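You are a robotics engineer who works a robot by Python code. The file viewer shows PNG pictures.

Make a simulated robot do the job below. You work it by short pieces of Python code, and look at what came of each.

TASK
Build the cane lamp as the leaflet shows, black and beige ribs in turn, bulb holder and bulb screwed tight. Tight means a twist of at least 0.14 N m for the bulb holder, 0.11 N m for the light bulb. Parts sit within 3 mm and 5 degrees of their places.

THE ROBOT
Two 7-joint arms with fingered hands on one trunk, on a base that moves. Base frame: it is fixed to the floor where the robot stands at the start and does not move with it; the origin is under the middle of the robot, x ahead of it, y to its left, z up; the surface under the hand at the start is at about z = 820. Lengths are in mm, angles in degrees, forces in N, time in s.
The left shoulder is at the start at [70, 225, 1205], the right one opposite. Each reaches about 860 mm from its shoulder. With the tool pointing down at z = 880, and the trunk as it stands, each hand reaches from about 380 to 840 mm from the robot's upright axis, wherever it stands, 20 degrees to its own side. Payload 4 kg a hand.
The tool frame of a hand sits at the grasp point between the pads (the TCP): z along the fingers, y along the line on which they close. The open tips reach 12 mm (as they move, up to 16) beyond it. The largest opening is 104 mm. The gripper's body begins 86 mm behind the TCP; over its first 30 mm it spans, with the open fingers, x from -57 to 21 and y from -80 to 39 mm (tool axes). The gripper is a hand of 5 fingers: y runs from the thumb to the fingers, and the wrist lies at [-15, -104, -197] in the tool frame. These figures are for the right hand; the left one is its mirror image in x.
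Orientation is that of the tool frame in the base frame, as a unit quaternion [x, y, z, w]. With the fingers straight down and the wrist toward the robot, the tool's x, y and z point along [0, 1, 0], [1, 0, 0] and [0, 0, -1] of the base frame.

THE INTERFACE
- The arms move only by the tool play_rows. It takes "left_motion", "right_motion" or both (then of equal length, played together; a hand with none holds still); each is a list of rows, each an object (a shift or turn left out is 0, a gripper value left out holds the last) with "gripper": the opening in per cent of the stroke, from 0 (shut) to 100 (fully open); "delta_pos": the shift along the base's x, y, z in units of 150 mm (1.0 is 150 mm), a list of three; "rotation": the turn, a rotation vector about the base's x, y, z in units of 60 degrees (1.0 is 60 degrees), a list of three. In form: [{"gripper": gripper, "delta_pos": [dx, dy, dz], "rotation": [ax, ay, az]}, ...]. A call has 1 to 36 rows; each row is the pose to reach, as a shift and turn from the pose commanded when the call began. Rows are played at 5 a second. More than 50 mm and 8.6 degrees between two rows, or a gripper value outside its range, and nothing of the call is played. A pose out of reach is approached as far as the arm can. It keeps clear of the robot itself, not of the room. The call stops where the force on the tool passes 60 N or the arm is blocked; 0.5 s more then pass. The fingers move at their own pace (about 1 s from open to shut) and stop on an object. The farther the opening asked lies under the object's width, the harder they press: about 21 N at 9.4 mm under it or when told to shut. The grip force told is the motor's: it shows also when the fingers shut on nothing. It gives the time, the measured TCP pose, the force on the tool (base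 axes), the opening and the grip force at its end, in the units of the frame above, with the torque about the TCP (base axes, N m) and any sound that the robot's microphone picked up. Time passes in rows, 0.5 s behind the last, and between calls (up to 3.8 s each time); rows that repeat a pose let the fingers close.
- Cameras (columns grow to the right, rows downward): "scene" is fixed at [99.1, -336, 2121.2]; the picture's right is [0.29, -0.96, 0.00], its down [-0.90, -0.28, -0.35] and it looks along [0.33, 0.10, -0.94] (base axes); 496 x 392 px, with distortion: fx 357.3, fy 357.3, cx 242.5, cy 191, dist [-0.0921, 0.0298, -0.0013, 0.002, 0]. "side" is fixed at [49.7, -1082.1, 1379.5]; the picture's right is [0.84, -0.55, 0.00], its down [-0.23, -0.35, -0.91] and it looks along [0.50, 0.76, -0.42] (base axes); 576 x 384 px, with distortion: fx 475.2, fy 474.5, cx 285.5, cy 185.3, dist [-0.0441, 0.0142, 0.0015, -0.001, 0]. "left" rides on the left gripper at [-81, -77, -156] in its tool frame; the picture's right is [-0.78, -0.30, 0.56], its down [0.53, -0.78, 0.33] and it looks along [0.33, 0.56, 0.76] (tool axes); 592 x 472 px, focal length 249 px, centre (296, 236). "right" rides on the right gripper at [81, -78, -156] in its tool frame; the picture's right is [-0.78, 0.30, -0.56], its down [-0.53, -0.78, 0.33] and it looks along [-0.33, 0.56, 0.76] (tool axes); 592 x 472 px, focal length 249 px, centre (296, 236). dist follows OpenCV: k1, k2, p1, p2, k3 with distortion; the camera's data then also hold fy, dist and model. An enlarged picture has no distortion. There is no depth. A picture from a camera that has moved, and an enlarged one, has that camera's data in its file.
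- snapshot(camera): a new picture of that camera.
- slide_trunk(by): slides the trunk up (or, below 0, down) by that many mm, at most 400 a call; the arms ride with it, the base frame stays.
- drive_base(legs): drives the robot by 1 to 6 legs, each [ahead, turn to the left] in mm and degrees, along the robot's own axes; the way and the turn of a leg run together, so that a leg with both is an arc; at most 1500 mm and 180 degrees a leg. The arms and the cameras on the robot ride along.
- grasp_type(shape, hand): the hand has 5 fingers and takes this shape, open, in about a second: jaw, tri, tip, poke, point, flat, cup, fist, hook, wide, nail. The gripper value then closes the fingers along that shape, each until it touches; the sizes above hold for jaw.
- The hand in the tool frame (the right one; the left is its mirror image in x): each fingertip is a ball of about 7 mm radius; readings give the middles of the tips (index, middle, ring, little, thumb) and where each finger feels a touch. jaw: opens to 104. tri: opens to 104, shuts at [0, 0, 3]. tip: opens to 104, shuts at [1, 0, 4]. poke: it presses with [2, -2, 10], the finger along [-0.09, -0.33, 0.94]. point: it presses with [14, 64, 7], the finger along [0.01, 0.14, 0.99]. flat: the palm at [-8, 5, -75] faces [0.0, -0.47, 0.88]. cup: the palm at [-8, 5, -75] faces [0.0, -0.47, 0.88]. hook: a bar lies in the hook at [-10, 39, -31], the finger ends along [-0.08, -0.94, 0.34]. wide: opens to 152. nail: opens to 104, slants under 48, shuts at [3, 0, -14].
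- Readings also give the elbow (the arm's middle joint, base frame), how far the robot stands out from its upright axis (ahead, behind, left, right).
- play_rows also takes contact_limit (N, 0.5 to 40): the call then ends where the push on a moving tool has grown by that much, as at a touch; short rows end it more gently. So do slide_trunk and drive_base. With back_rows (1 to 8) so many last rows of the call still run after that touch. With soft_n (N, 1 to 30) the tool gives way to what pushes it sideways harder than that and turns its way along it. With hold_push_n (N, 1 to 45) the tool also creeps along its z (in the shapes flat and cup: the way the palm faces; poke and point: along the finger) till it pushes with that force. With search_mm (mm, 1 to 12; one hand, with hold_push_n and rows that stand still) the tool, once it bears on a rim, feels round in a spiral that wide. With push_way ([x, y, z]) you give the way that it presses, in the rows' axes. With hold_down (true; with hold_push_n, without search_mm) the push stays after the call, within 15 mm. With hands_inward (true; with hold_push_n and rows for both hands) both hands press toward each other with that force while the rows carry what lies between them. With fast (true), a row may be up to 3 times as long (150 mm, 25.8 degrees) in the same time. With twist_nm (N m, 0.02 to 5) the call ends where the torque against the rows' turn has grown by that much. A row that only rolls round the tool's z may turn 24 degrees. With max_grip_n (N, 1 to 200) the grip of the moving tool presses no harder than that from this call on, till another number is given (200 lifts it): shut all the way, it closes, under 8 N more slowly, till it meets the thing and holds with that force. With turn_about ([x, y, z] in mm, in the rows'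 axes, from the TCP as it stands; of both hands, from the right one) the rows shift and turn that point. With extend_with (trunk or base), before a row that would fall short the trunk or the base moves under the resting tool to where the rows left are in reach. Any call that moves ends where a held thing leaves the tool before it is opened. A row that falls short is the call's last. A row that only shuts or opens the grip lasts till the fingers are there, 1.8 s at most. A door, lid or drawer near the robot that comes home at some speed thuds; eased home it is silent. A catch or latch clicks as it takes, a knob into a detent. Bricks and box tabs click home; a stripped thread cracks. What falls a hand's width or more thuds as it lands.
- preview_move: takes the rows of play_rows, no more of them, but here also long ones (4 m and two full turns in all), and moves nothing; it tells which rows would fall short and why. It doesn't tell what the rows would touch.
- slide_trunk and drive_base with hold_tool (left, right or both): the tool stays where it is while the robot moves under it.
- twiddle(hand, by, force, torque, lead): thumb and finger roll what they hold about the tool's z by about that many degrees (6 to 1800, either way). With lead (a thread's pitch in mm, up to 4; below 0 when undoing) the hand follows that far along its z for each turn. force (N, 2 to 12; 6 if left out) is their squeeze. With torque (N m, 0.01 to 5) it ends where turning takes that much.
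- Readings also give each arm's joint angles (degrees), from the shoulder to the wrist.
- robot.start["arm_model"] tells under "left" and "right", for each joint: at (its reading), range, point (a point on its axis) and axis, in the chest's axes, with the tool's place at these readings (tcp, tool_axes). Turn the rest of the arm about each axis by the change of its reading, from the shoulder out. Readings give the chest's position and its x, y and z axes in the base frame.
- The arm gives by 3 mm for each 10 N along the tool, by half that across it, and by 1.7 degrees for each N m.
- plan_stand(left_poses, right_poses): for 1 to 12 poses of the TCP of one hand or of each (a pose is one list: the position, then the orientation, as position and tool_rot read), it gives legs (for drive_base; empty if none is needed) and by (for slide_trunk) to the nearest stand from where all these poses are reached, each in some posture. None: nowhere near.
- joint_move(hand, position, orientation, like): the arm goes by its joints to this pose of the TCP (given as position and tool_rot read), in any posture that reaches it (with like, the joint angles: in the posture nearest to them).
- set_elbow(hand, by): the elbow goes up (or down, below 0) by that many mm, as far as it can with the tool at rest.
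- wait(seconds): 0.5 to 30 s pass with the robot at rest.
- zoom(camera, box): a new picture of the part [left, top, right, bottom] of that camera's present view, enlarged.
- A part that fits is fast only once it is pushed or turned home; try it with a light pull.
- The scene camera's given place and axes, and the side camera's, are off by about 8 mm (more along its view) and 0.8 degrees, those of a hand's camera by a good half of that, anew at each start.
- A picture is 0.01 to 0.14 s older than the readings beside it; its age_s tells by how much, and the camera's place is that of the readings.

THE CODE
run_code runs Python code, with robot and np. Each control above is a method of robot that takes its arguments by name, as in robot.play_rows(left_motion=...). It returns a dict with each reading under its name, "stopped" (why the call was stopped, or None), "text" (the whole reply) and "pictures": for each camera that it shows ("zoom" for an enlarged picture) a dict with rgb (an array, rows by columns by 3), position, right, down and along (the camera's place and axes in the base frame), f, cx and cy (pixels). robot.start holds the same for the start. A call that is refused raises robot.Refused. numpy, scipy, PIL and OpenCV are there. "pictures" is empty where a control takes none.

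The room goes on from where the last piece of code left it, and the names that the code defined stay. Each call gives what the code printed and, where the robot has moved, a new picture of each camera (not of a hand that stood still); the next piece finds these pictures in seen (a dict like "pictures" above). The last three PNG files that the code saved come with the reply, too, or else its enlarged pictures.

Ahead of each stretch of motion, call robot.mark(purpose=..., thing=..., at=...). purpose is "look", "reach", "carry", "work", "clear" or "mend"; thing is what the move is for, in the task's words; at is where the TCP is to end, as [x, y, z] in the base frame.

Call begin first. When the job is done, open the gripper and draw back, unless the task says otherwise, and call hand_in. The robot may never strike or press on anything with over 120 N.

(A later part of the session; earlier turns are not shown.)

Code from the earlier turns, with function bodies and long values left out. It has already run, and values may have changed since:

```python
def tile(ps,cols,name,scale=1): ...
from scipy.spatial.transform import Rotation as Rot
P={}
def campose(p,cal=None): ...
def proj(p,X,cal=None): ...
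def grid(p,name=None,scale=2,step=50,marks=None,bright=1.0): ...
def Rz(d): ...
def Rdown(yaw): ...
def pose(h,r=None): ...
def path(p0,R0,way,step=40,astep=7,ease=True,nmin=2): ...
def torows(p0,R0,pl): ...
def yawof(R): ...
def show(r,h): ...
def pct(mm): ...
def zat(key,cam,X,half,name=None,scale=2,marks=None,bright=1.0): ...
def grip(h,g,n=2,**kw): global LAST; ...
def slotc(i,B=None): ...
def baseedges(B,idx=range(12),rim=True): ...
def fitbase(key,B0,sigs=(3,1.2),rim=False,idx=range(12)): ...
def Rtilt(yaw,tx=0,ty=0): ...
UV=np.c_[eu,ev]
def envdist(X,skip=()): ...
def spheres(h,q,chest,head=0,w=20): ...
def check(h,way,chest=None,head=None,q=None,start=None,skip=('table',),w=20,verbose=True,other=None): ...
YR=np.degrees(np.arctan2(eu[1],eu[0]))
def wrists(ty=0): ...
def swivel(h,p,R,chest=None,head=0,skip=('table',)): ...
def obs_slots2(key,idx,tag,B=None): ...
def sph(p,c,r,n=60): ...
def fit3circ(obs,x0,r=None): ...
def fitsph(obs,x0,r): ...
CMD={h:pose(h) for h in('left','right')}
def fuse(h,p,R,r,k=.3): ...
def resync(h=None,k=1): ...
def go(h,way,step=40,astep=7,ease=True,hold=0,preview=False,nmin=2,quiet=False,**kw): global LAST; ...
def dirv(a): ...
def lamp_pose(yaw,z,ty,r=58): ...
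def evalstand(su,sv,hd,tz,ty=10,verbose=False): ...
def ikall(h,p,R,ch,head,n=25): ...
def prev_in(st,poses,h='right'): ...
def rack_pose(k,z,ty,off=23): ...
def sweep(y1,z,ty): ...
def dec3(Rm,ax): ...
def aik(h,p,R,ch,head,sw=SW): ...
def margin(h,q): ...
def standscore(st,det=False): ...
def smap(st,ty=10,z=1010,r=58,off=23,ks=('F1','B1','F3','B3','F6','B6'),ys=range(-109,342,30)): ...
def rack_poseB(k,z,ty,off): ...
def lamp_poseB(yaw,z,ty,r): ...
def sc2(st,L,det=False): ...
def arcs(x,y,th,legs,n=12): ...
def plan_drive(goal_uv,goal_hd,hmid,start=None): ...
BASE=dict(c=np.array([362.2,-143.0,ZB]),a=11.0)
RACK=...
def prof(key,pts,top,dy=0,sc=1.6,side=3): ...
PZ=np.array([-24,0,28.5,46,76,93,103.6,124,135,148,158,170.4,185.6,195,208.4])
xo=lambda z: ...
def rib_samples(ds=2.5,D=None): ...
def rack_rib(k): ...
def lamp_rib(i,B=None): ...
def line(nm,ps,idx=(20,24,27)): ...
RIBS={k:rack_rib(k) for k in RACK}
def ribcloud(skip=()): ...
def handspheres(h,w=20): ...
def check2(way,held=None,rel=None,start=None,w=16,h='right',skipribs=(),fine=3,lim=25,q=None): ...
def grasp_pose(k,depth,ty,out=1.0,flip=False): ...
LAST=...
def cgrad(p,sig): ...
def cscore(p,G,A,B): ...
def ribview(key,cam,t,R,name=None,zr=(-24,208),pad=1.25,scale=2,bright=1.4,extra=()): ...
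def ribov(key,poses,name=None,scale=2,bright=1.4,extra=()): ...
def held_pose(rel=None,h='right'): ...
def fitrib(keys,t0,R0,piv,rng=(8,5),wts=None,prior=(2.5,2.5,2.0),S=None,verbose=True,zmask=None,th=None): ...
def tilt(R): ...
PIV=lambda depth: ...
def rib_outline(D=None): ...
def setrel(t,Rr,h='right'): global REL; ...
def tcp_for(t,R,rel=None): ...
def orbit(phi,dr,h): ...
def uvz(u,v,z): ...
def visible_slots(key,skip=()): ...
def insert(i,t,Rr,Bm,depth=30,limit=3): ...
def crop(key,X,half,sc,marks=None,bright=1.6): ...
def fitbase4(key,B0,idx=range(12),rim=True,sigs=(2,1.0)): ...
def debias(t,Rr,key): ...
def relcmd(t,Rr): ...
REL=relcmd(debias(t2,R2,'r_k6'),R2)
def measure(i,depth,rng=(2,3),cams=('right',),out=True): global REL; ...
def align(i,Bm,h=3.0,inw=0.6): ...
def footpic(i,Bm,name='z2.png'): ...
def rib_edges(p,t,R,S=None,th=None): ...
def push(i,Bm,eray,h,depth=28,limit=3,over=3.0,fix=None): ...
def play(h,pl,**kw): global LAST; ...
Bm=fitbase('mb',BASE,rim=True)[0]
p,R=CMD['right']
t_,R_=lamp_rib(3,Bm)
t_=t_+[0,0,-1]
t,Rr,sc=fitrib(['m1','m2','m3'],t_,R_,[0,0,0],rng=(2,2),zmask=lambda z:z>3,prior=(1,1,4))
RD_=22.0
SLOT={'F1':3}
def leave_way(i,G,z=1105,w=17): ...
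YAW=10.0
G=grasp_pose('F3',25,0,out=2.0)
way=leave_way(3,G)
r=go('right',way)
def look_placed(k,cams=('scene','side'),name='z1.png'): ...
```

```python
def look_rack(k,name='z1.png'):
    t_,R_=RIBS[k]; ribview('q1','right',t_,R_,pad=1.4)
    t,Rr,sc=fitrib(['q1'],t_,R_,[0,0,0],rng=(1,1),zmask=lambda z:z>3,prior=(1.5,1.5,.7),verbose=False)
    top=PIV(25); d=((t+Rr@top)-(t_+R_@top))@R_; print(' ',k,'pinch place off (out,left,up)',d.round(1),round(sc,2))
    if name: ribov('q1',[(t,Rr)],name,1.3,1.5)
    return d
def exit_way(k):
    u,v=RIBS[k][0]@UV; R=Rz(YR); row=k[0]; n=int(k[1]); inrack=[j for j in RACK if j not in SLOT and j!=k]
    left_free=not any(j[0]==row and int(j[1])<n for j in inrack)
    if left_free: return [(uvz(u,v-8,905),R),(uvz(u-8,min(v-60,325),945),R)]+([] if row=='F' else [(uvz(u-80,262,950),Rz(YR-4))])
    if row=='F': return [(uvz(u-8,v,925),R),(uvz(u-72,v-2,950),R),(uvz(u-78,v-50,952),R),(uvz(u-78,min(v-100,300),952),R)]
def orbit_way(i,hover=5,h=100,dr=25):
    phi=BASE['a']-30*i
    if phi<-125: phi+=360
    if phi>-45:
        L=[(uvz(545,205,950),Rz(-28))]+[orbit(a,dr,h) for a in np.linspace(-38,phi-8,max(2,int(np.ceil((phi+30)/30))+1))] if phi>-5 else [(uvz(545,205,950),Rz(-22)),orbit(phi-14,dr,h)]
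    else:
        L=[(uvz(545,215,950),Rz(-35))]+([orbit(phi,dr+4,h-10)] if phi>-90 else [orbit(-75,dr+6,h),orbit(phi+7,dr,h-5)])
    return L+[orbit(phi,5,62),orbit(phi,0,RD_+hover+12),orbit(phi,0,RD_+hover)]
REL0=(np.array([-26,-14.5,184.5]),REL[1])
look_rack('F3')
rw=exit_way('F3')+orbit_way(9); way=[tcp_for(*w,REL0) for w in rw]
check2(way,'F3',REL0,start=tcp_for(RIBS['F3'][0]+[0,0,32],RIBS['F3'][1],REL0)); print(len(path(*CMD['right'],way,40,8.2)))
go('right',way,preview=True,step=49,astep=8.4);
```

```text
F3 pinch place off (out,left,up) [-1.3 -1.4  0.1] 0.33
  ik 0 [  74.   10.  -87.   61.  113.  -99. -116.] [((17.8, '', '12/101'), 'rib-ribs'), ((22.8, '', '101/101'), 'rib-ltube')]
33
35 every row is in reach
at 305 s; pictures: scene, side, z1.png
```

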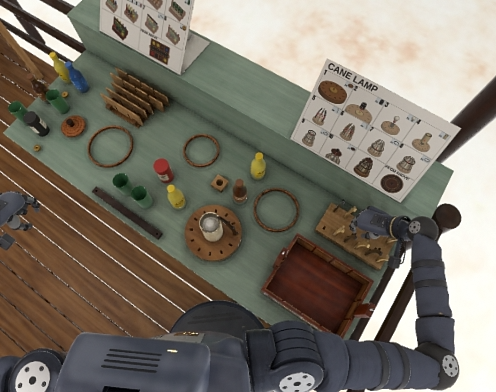

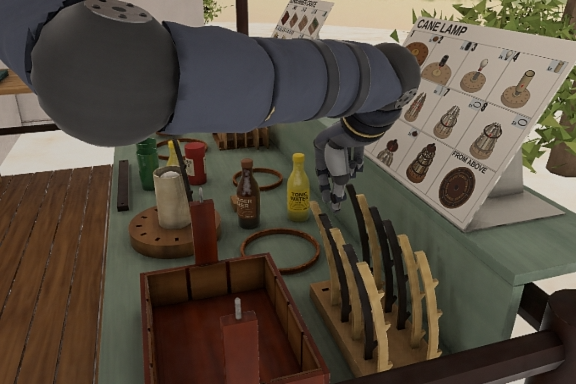

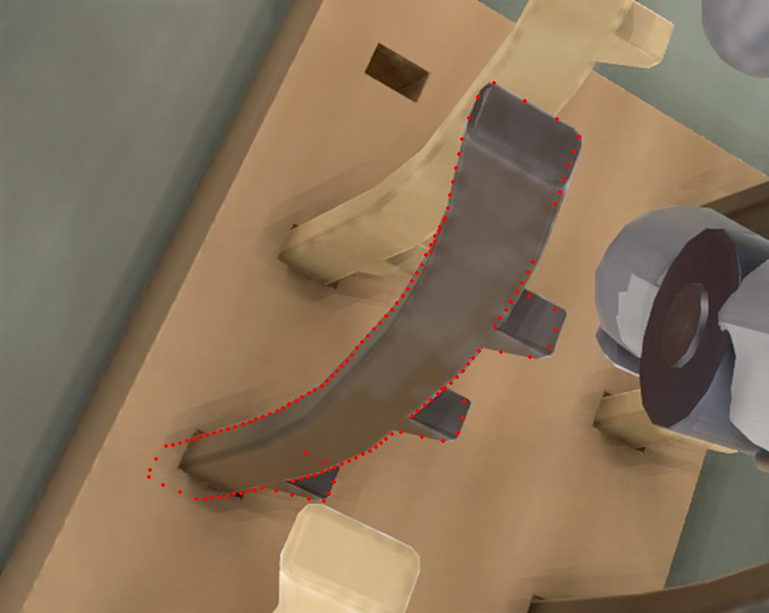

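```python
def pick(k,G,d,depth,w=17,force=12,thing='black rib',slot=None):
    global REL
    R_=RIBS[k][1]; off=R_@np.array([d[0],d[1],0])+(CMD['right'][0]-pose('right')[0])*[1,1,0]; g=G[0]+off
    robot.mark(purpose='reach',thing=thing,at=g.tolist())
    way=[(g+[0,0,min(30,(CMD['right'][0]-g)[2]-8)],G[1],pct(w)),(g,G[1],pct(w))] if abs(G[1][2,2])>.999 else [(g-G[1][:,2]*(depth+8),G[1],pct(w)),(g,G[1],pct(w))]
    go('right',way,step=22,quiet=True); r=grip('right',0,2,max_grip_n=force); resync('right',.3)
    p,R=CMD['right']; REL=((RIBS[k][0]+off-p)@R,R.T@R_)
    if slot is not None: robot.mark(purpose='carry',thing=thing,at=tcp_for(*lamp_rib(slot))[0].tolist())
    r=go('right',[(p+[0,0,32],R)],step=5,ease=False,contact_limit=6)
    if r['stopped']: return r
    hp=held_pose(); ribview('m1','right',*hp,pad=1.45); ribview('m3','side',*hp,pad=1.2)
    t,Rr,sc=fitrib(['m1'],*hp,PIV(depth),rng=(8,5)); print('  in hand: lean',tilt(Rr),round(sc,2)); setrel(t,Rr); print('  foot in the tool frame',REL[0])
    tile([ribov('m1',[(t,Rr)],None,1.3,1.5),ribov('m3',[(t,Rr)],None,1.3,1.5)],2,'z1.png'); return r
d=look_rack('F3',None); r=pick('F3',G,d,25,slot=9)
```

```text
F3 pinch place off (out,left,up) [-1.3 -1.4  0.1] 0.33
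right t 308.8 p [ 441.7 -603.9 1030. ] yaw 73.6 z [-0. -0. -1.] F [1.3, -0.5, -0.3] M [0.04, 0.03, -0.02] w 2.9 gf 12.2 stop: None
   | right_mean force: [0.23, -0.02, 0.24]
   | right_touch: [[2.3, 5.0, 3.5], -, -, -, [0.0, -3.3, 3.2]]
   | right joints allow a turn about the tool's z of: [150.0, -130.0]
right t 310.9 p [ 441.1 -605.7 1066. ] yaw 73.6 z [-0.   -0.01 -1.  ] F [-0.1, -0.6, -0.9] M [0.02, 0.02, 0.03] w 3.1 gf 11.6 stop: None
   | right_touch: [[2.4, 3.8, 4.3], -, -, -, [0.1, -3.0, 2.8]]
   | right joints allow a turn about the tool's z of: [150.0, -130.0]
  fit [-2.75  0.91  6.41 -1.38  1.03  1.58] [np.float64(0.372), np.float64(0.371), np.float64(0.371)]
  in hand: lean [ -1.03  -2.9  -10.06] 0.37
  foot in the tool frame [-29.87  -3.64 184.55]
at 311 s; pictures: scene, right, side, z1.png
```

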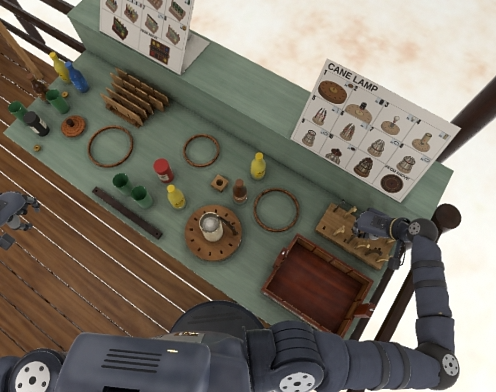

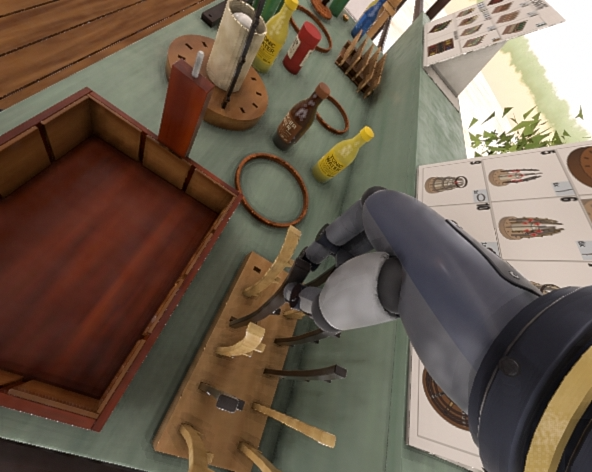

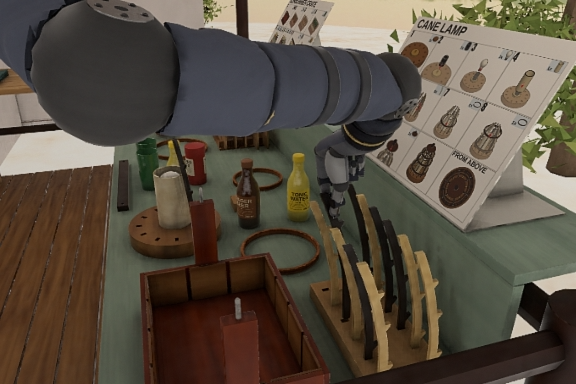

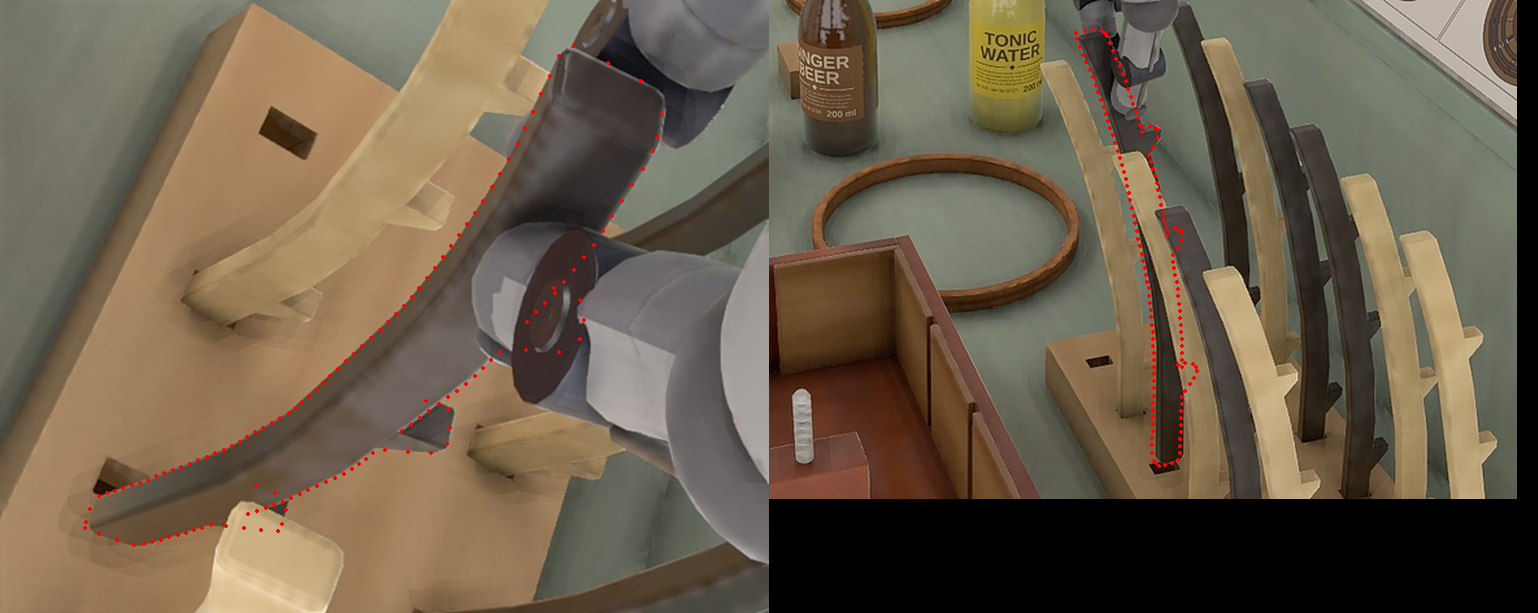

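```python
def go_long(way,step=40,astep=8.0,hold=1,**kw):
    pl=path(*CMD['right'],way,step,astep); pl+=[pl[-1]]*hold
    if len(pl)<=36: return play('right',pl,**kw)
    n=len(pl)//2; r=play('right',pl[:n],**kw)
    if r['stopped']: return r
    return play('right',pl[n:],**kw)
def prev_long(way):
    pl=path(*CMD['right'],way,49,8.4); 
    if len(pl)>36: pl=[pl[int(i)] for i in np.linspace(0,len(pl)-1,36).round()]
    r=robot.preview_move(right_motion=torows(*CMD['right'],pl)); s=r['text'].split('\n')[0]; print('  preview:',s[:260]); return s.startswith('every')
def measure(i,depth,rng=(2,2),side=False):
    global REL
    hp=held_pose()
    ribview('m1','right',*hp,pad=1.35); ribview('m2','right',*hp,zr=(-24,30),pad=1.6); zat('mb','right',BASE['c'],120); keys=['m1','m2']
    if side: ribview('m3','side',*hp,pad=1.3); keys.append('m3')
    Bm,sb=fitbase('mb',BASE,rim=True); t,Rr,sc=fitrib(keys,*hp,PIV(depth),rng=rng); ts,Rs=lamp_rib(i,Bm); setrel(t,Rr)
    # fine step: the foot and the slot in one strongly enlarged picture
    zat('mf','right',(ts+t-RD_*Rr[:,2])/2,30); p=P['mf']; G=cgrad(p,1.2); S=rib_samples(.8); m=S[0][:,2]<5; A,B=rib_edges(p,t,Rr,tuple(a[m] for a in S))
    gr=np.arange(-1.2,1.21,.15); f=max((cscore(p,G,A+Rs@[a,b,0],B+Rs@[a,b,0]).mean()*(1-.03*(a*a+b*b)),a,b) for a in gr for b in gr); t=t+Rs@[f[1],f[2],0]
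    foot=t-RD_*Rr[:,2]; c=campose(p)[1]; hit=c+(foot-c)*(ts[2]-c[2])/(foot[2]-c[2]); er=((hit-ts)@Rs)[:2]; e=(foot-ts)@Rs
    print('  base',Bm['c'][:2],round(Bm['a'],2),round(sb,2),'| fine',np.round(f[1:],2),'| foot (out,left,up)',e.round(2),'along sight',er.round(2),'lean',tilt(Rr),'az wanted %.1f'%tilt(Rs)[2])
    se=baseedges(Bm,[i],False)[0]; a=grid(p,None,1.6,bright=1.7); b=grid(p,None,1.6,bright=1.7,marks=[(proj(p,se),(0,255,0)),proj(p,rib_edges(p,t,Rr)[0])])
    tile([a[130:630,230:730],b[130:630,230:730],ribov('m1',[(t,Rr)],None,1.06,1.5)],3,'z1.png')
    return Bm,e,er,(t,Rr)
way=[tcp_for(*w) for w in exit_way('F3')+orbit_way(9,6)]
check2(way,'F3',REL)
if prev_long(way):
    r=go_long(way); print(r['right_joint angles'],r['right_elbow'])
    Bm,e,er,rp=measure(9,25)
```

```text
ik 0 [  73.   12.  -85.   63.  112.  -97. -110.] [((18.3, '', '12/101'), 'rib-ribs'), ((23.1, '', '101/101'), 'rib-ltube'), ((24.7, 'ttip', '1/101'), 'hand-ribs')]
  preview: every row is in reach
right t 318.7 p [ 355.5  -95.8 1064.9] yaw -175.1 z [-0.05  0.01 -1.  ] F [-0.3, -0.2, 0.1] M [0.02, 0.01, -0.02] w 3.2 gf 11.7 stop: None
   | right_touch: [[2.1, 3.6, 4.6], -, -, -, [1.3, -2.8, 2.8]]
   | right joints allow a turn about the tool's z of: [260.0, -70.0]
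[66.8, 10.4, -78.0, 60.3, 103.5, -99.6, -111.4] [355.4, -363.2, 1292.8]
  fit [-0.5   1.16 -3.88 -1.23  0.5  -0.68] [np.float64(0.347), np.float64(0.346), np.float64(0.346)]
  base [ 358.84 -143.27] 11.07 0.32 | fine [-0.3  -0.15] | foot (out,left,up) [-6.12 -8.07  4.6 ] along sight [-4.56 -7.12] lean [-0.96 -0.48 97.39] az wanted 101.1
at 319 s; pictures: scene, right, side, z1.png
```

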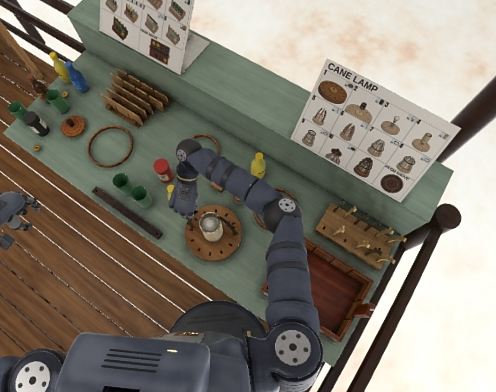

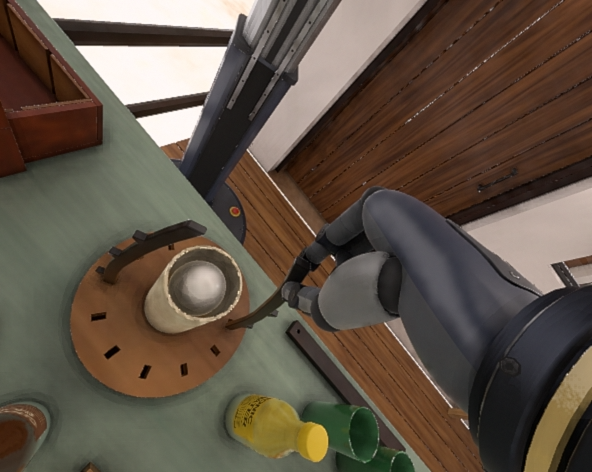

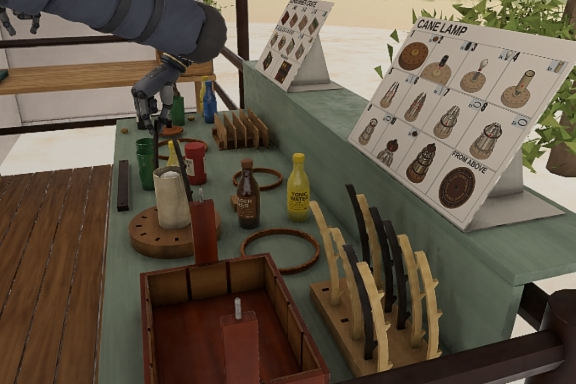

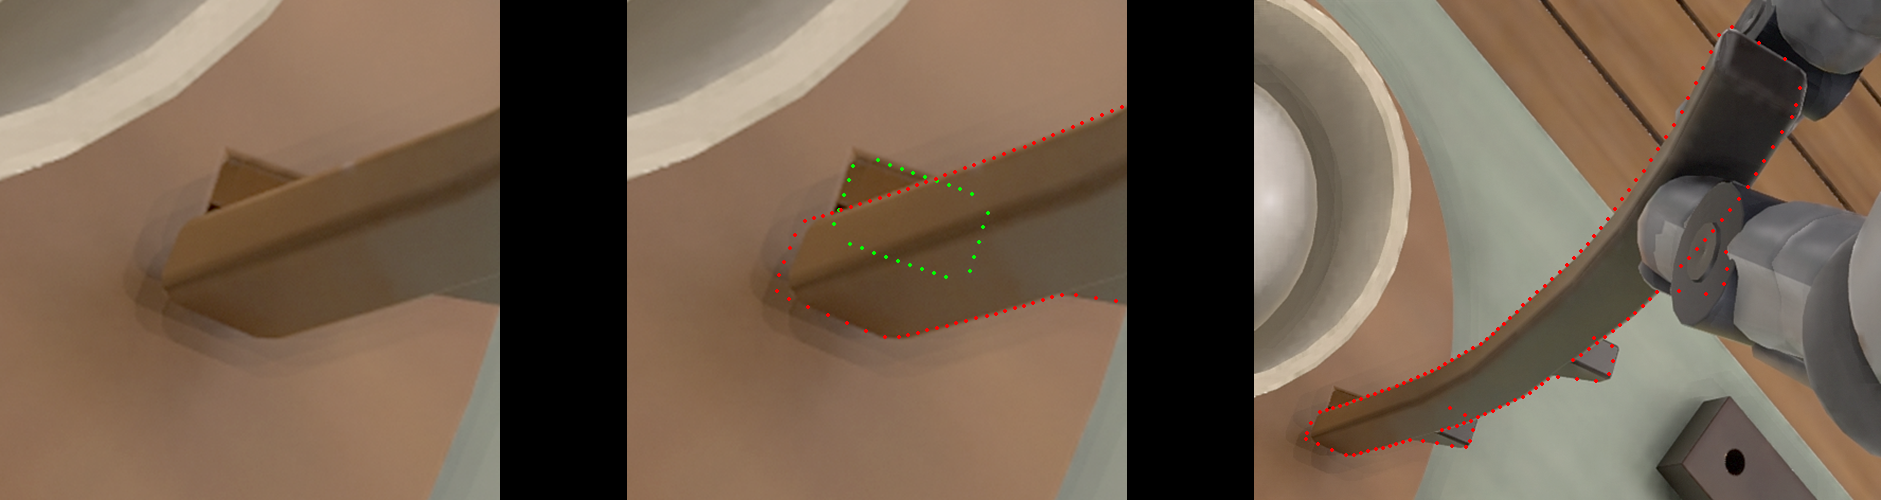

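```python
def rib_outline(D=None):
    D=D or RD_; o=[(4.8,-D),(6.,-D+2.6),(6.,0)]
    for (zt,zb,nxt) in((28.7,15.5,[46,60,76]),(103.6,93,[114,124,135]),(158,148,[170.4,185.6,195,208.4])):
        o+=[(xo(zb),zb),(xo(zt)+8.3,zt-2.7),(xo(zt)+8.1,zt),(xo(zt),zt)]+[(xo(z),z) for z in nxt]
    o+=[(xo(z)-12,z) for z in PZ[:0:-1]]+[(-6.,-D+2.6),(-4.8,-D)]
    return np.array(o)
RS=rib_samples(2.0); ROUT=rib_outline()
def align(i,Bm,h=3.0):
    ts,Rs=lamp_rib(i,Bm); c=campose(P['m2'])[1]; d=(ts-c)/abs((ts-c)[2]); p,R=tcp_for(ts+[0,0,RD_]-d*h,Rs); pm,Rm=pose('right'); pc,Rc=CMD['right']
    return go('right',[(p+pc-pm,R@Rm.T@Rc)],step=5,astep=1.5,hold=1)
r=align(9,Bm); Bm,e,er,rp=measure(9,25,rng=(1,1))
```

```text
right t 319.9 p [ 350.   -94.6 1062.9] yaw -171.5 z [-0.06  0.03 -1.  ] F [0.7, 0.2, 0.5] M [0.02, 0.0, -0.01] w 3.2 gf 11.9 stop: None
   | right_touch: [[2.0, 3.4, 3.7], -, -, -, [1.9, -3.0, 3.5]]
   | right joints allow a turn about the tool's z of: [200.0, -70.0]
  fit [-0.02  0.08 -0.05  0.42 -1.6  -0.57] [np.float64(0.354), np.float64(0.353), np.float64(0.35)]
  base [ 360.53 -142.88] 11.05 0.34 | fine [-0. -0.] | foot (out,left,up) [0.57 0.25 2.57] along sight [1.46 0.85] lean [  0.06  -0.16 100.89] az wanted 101.0
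at 320 s; pictures: scene, right, side, z1.png
```

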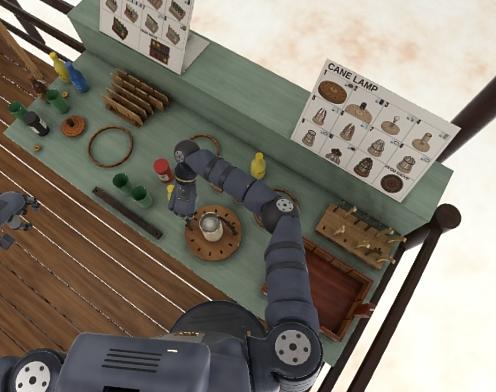

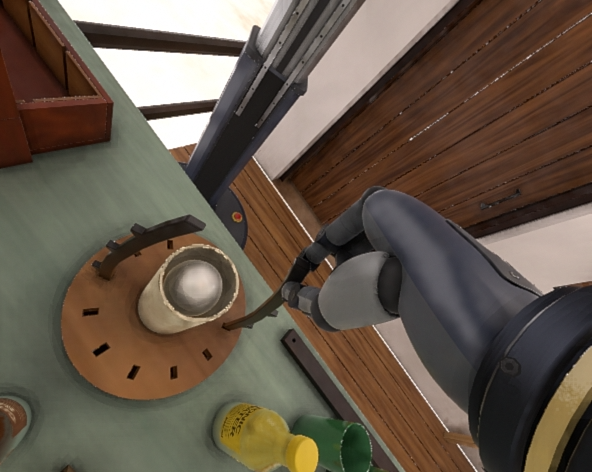

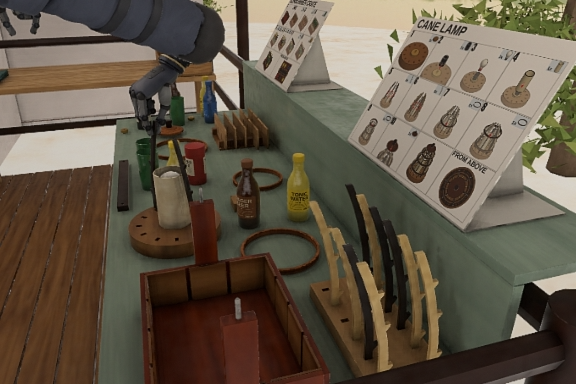

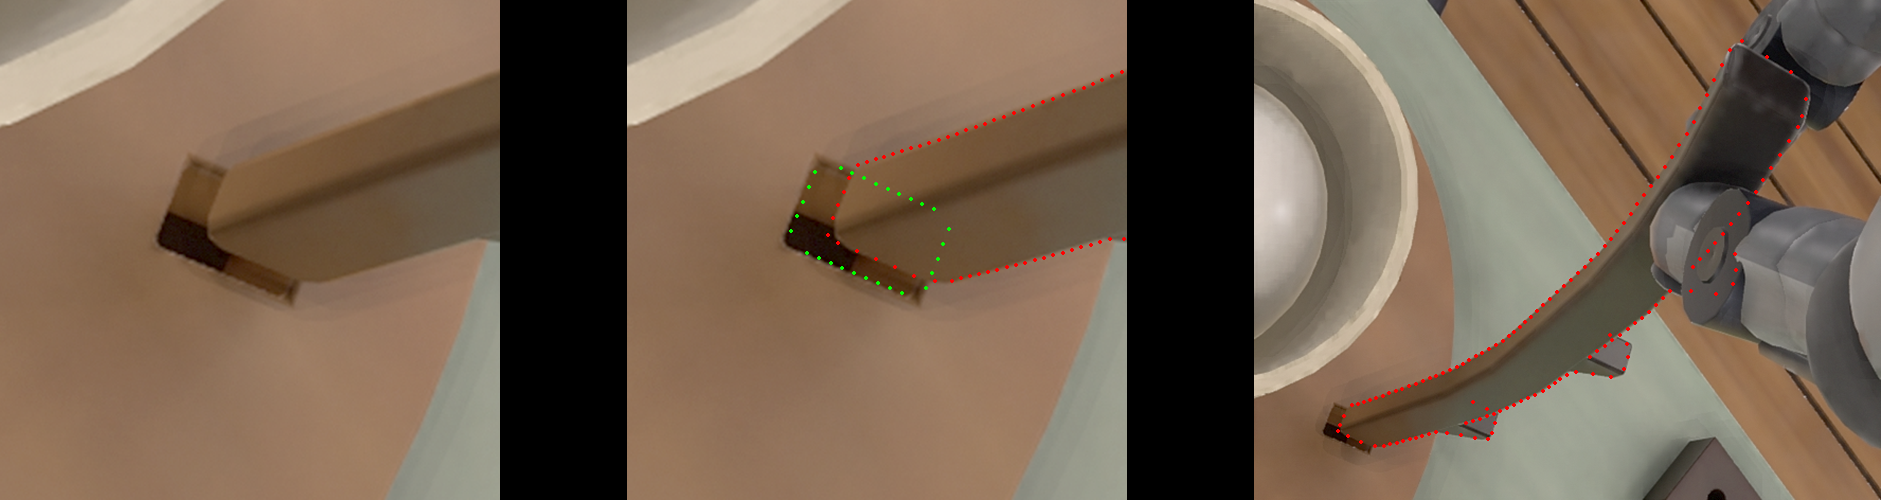

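```python
r,d=push(9,Bm,(1.8,0.8),e[2],limit=4)
def after(i):
    global Bm
    zat('mb','right',BASE['c'],120); Bm=fitbase('mb',BASE,rim=True)[0]; zat('mf','right',slotc(i,Bm)+[0,0,10],45); grid(P['mf'],'z1.png',1,bright=1.7)
after(9)
```

```text
right t 323.4 p [ 351.3  -93.9 1038.6] yaw -171.5 z [-0.06  0.03 -1.  ] F [-0.7, -0.5, 1.8] M [-0.05, 0.01, 0.02] w 0.0 gf 12.1 stop: stopped in row 15 (right hand): the force on the tool changed by as much as was asked; the commanded pose now lies on the row's line, as far along as the tool got
   | right_touch: [[1.3, 3.1, 3.8], -, -, -, [0.3, -3.9, 3.8]]
   | right joints allow a turn about the tool's z of: [200.0, -70.0]
   | stopped in row 15 (right hand): the force on the tool changed by as much as was asked; the commanded pose now lies on the row's line, as far along as the tool got
  foot is about 21.7 mm into the slot
at 323 s; pictures: scene, right, side, z1.png
```

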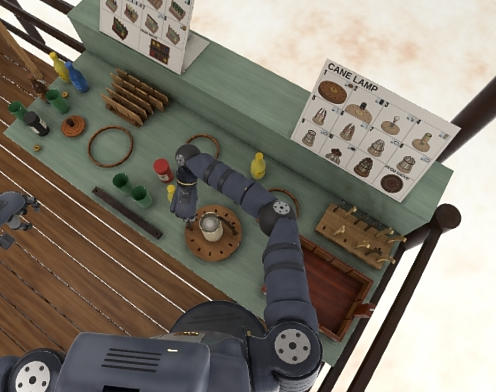

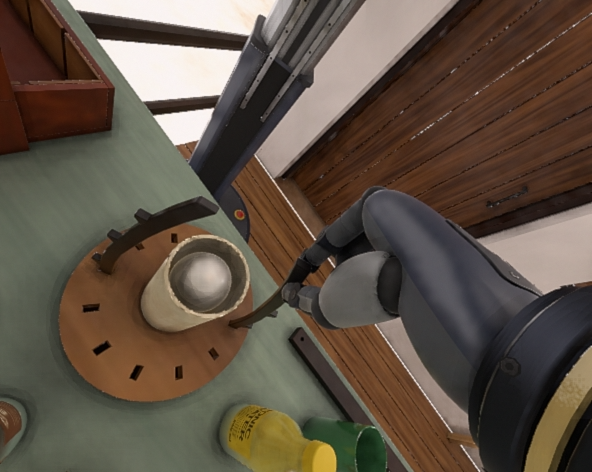

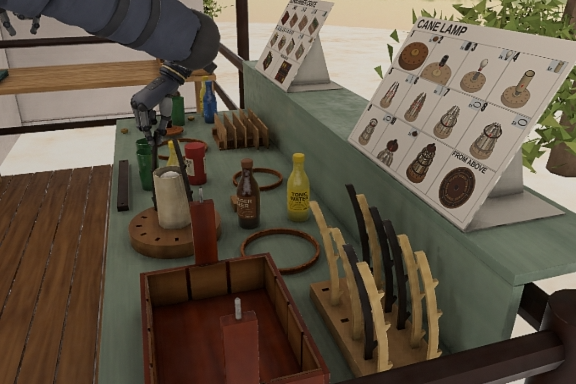

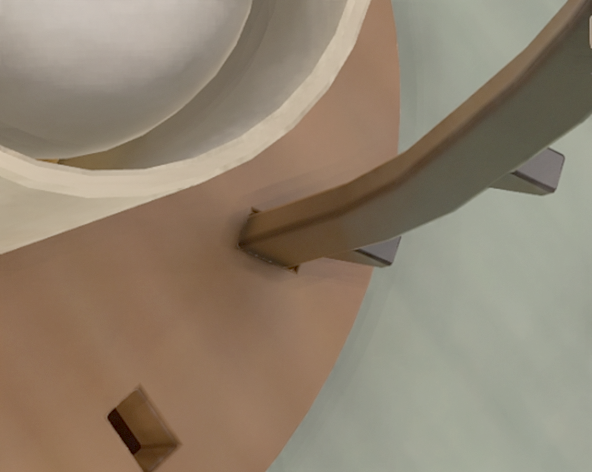

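```python
def release_and_go(k,i,yaw,G,thing='black rib',nxt='black rib',w=17,wo=15):
    global YAW
    RIBS[k]=lamp_rib(i); SLOT[k]=i; YAW=yaw+((yawof(CMD['right'][1])-yaw+180)%360-180); way=leave_way(i,G,w=w)
    check2(way,lim=15)
    if not prev_long(way): return None
    robot.mark(purpose='clear',thing=thing,at=way[0][0].tolist()); grip('right',pct(wo),1)
    robot.mark(purpose='reach',thing=nxt,at=G[0].tolist()); r=go_long(way,hold=0); print(r['right_joint angles']); return r
G=grasp_pose('F5',25,0,out=1.0)
r=release_and_go('F3',9,191,G)
if r:
    look_placed('F3',name='z2.png'); d=look_rack('F5')
    for i in(11,7): prev_long([tcp_for(*w,REL0) for w in exit_way('F5')+orbit_way(i)])
```

```text
ik 0 [  68.  104. -102.   83.  145.  -56. -100.] [((3.7, 'ttip', '1/54'), 'hand-ribs')]
  preview: every row is in reach
right t 324.9 p [ 350.7  -96.1 1038.5] yaw -171.5 z [-0.06  0.03 -1.  ] F [-0.7, 0.2, 0.0] M [0.0, -0.03, 0.03] w 13.0 gf 0.0 stop: None
   | right_mean force: [0.04, -0.32, 0.47]
   | right joints allow a turn about the tool's z of: [200.0, -70.0]
right t 329.2 p [ 416.2 -685.8 1077.8] yaw 73.7 z [-0.    0.01 -1.  ] F [0.2, 0.1, -0.3] M [0.01, 0.02, 0.0] w 14.0 gf 0.1 stop: None
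   | right joints allow a turn about the tool's z of: [90.0, -110.0]
[42.4, 103.2, -84.5, 82.5, 156.4, -53.0, -107.1]
F3 foot off [0.  0.1 1. ] lean [ -0.49   0.   100.54] 0.4
  F5 pinch place off (out,left,up) [-0.3 -2.6  0.3] 0.31
  preview: every row is in reach
  preview: every row is in reach
at 329 s; pictures: scene, right, side, z2.png, z1.png
```

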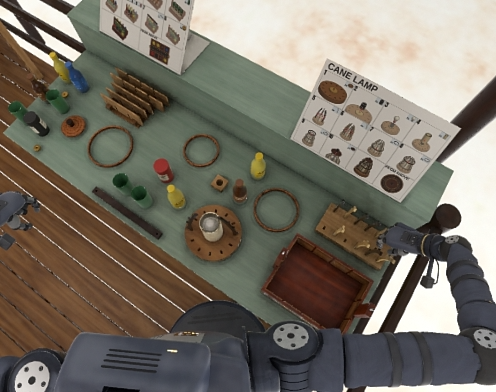

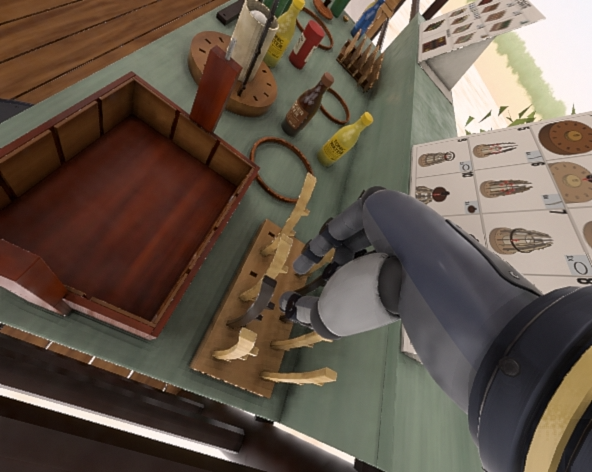

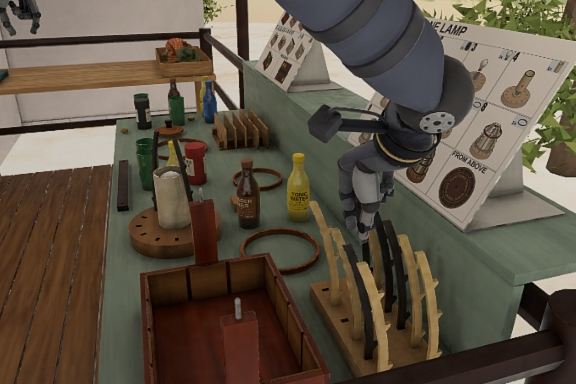

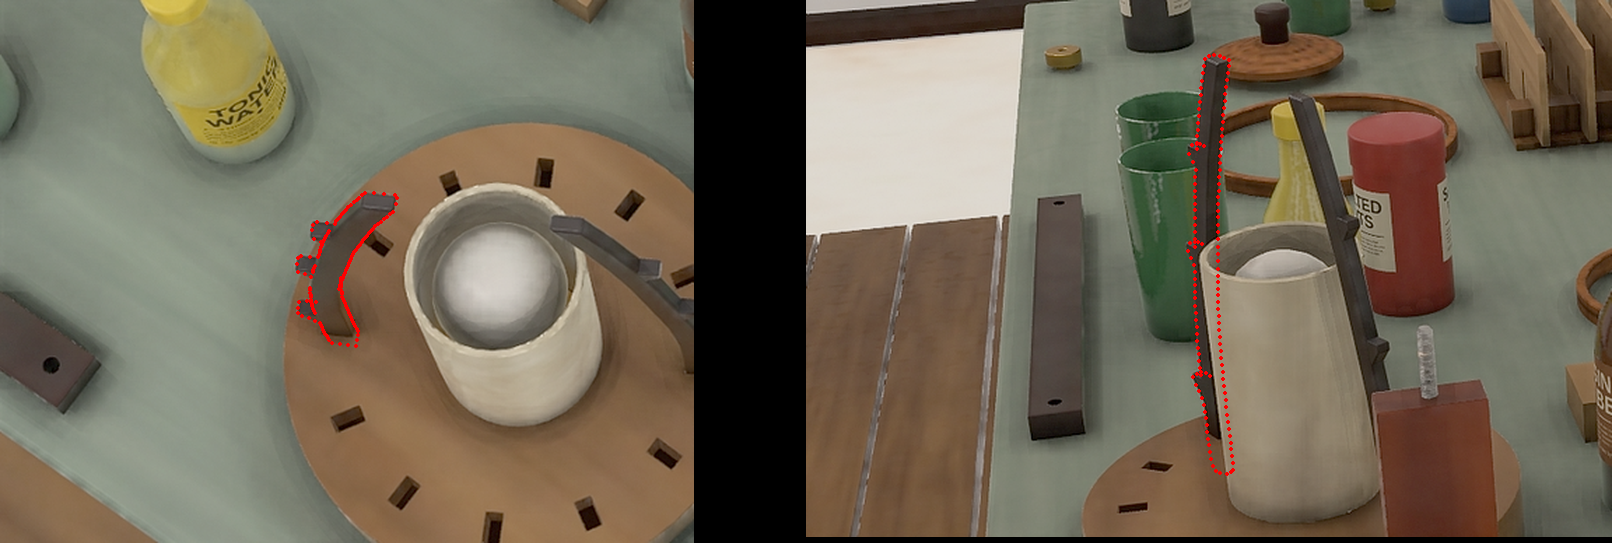

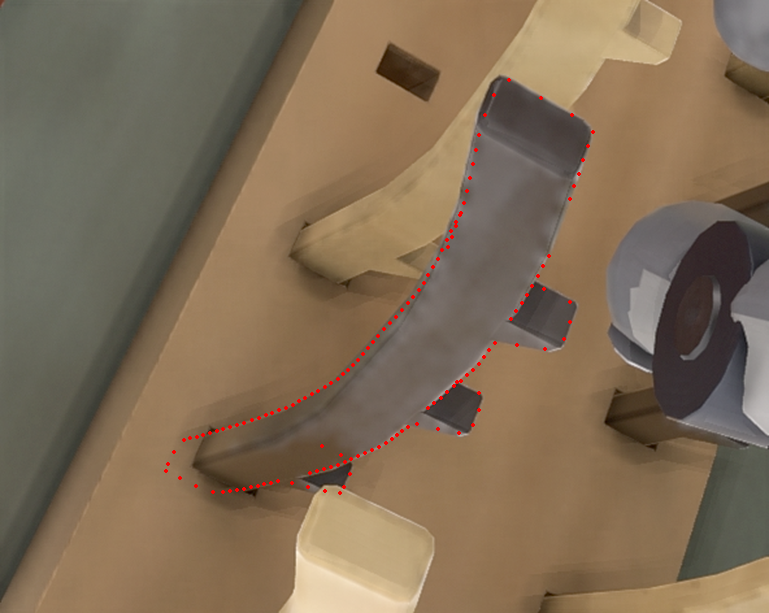

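```python
import inspect
for c in ['scene','side','right']:
    r=robot.snapshot(camera=c); P['now'+c]=r['pictures'][c]
from PIL import Image
for c,n in zip(['scene','side','right'],['z1.png','z2.png','z3.png']):
    im=Image.fromarray(P['now'+c]['rgb']); im=im.resize((im.width*2,im.height*2),Image.LANCZOS); im.save(n)
print(G[0],yawof(G[1]),d, RACK, SLOT)
```

```text
[ 416.8  -686.46 1032.7 ] 73.59481146752196 [-0.3  -2.64  0.33] {'F1': array([ 454.64, -514.34, 1054.4 ]), 'F2': array([ 442.23, -556.5 , 1054.4 ]), 'F3': array([ 429.82, -598.67, 1054.4 ]), 'F4': array([ 417.41, -640.83, 1054.4 ]), 'F5': array([ 404.99, -682.99, 1054.4 ]), 'F6': array([ 392.58, -725.15, 1054.4 ]), 'B1': array([ 531.48, -536.97, 1054.4 ]), 'B2': array([ 519.07, -579.13, 1054.4 ]), 'B3': array([ 506.66, -621.29, 1054.4 ]), 'B4': array([ 494.24, -663.45, 1054.4 ]), 'B5': array([ 481.83, -705.61, 1054.4 ]), 'B6': array([ 469.42, -747.77, 1054.4 ])} {'F1': 3, 'F3': 9}
at 329 s; pictures: z1.png, z2.png, z3.png
```

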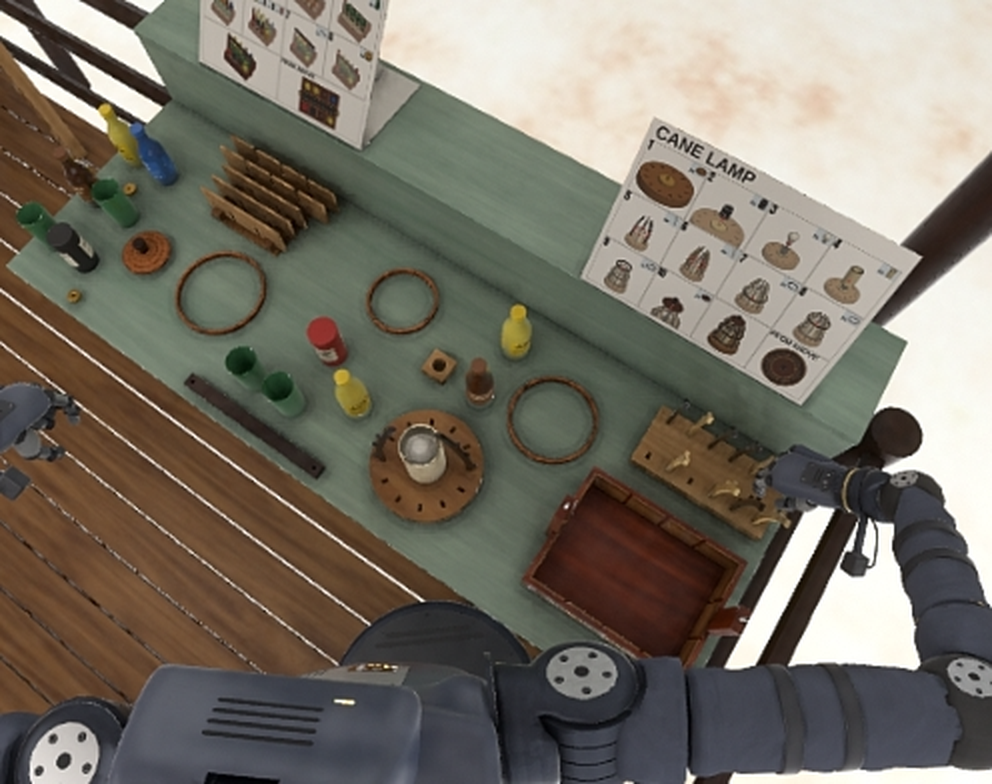

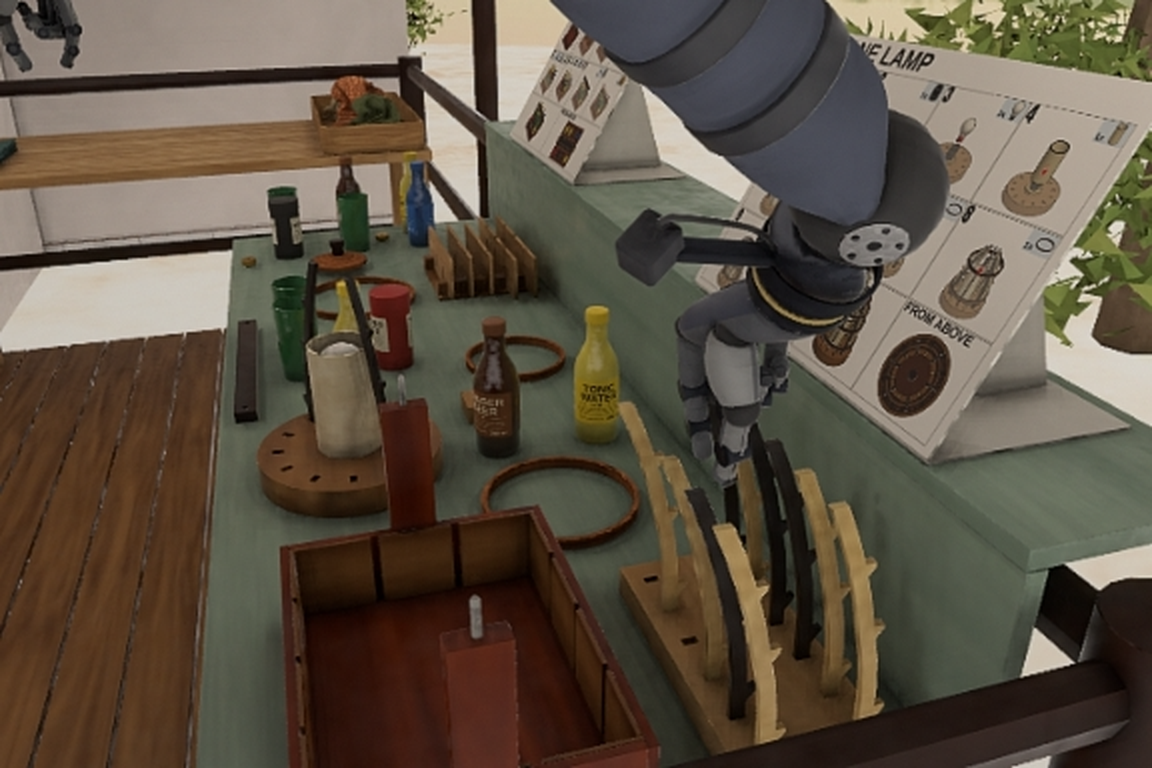

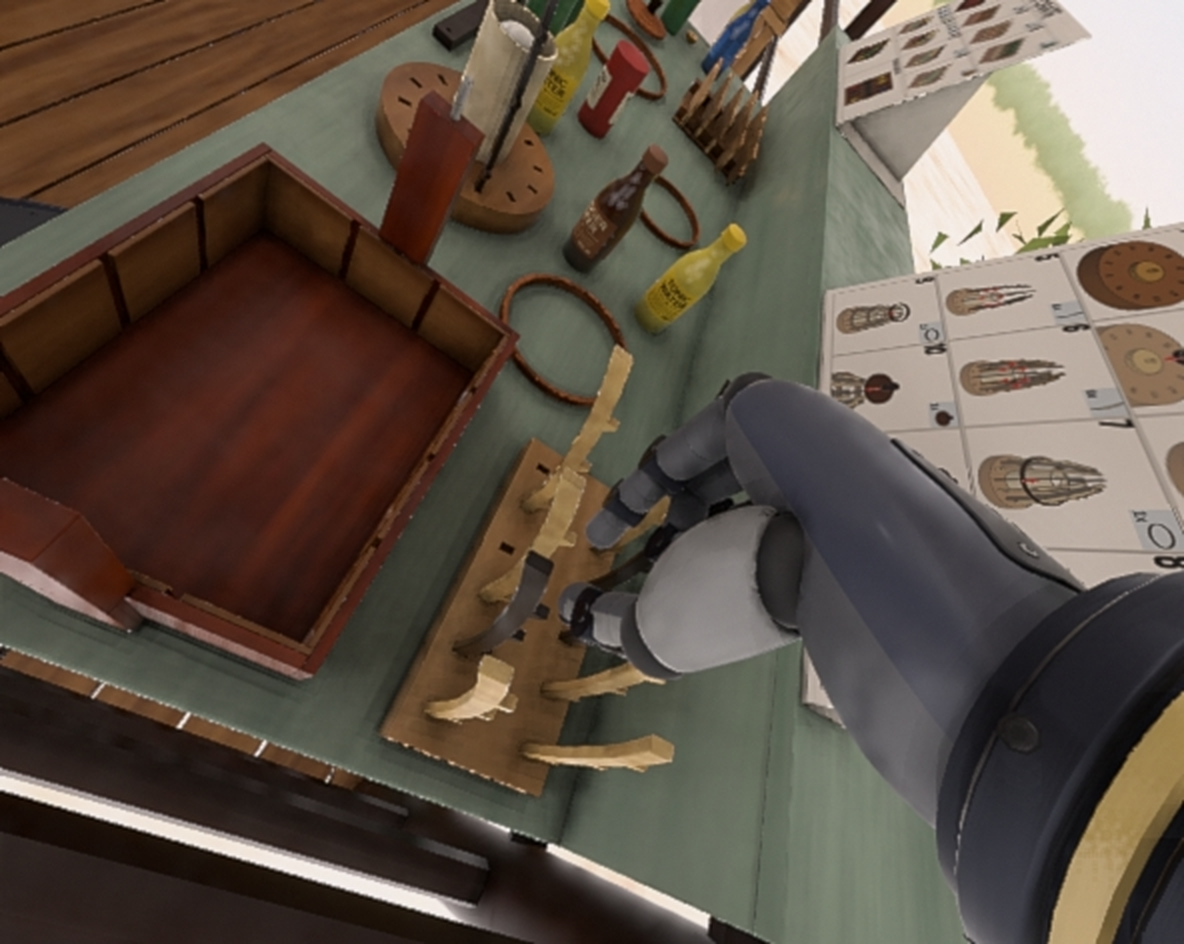

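```python
d=look_rack('F5',name='z2.png')
r=pick('F5',G,d,25,slot=7)
way=[tcp_for(*w) for w in exit_way('F5')+orbit_way(7,6)]
q=check2(way,'F5',REL); print(prev_long(way))
```

```text
F5 pinch place off (out,left,up) [-0.4 -2.7  0.6] 0.3
right t 332.0 p [ 416.9 -690.  1032.9] yaw 73.4 z [-0.  0. -1.] F [0.9, -0.5, 0.9] M [0.04, -0.02, -0.06] w 0.9 gf 12.0 stop: None
   | right_mean force: [0.18, -0.24, 0.01]
   | right_touch: [[5.1, 3.7, 5.3], -, -, -, [1.5, -2.3, 3.4]]
   | right joints allow a turn about the tool's z of: [70.0, -110.0]
right t 332.9 p [ 415.2 -689.  1034.3] yaw 73.4 z [ 0.  0. -1.] F [0.1, 0.6, 2.4] M [0.0, -0.04, -0.04] w 1.2 gf 12.2 stop: stopped in row 2 (right hand): the force on the tool changed by as much as was asked; the commanded pose now lies on the row's line, as far along as the tool got
   | right_touch: [[4.6, 4.7, 5.2], -, -, -, [2.1, -2.8, 3.7]]
   | right joints allow a turn about the tool's z of: [70.0, -110.0]
   | stopped in row 2 (right hand): the force on the tool changed by as much as was asked; the commanded pose now lies on the row's line, as far along as the tool got
  ik 0 [  85.    3. -109.   78.  105. -103. -153.] [((9.6, 'tIP', '1/136'), 'hand-ribs'), ((11.5, '', '107/136'), 'rib-ribs'), ((22.9, '', '136/136'), 'rib-ltube')]
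  preview: every row is in reach
True
at 333 s; pictures: scene, right, side, z2.png
```

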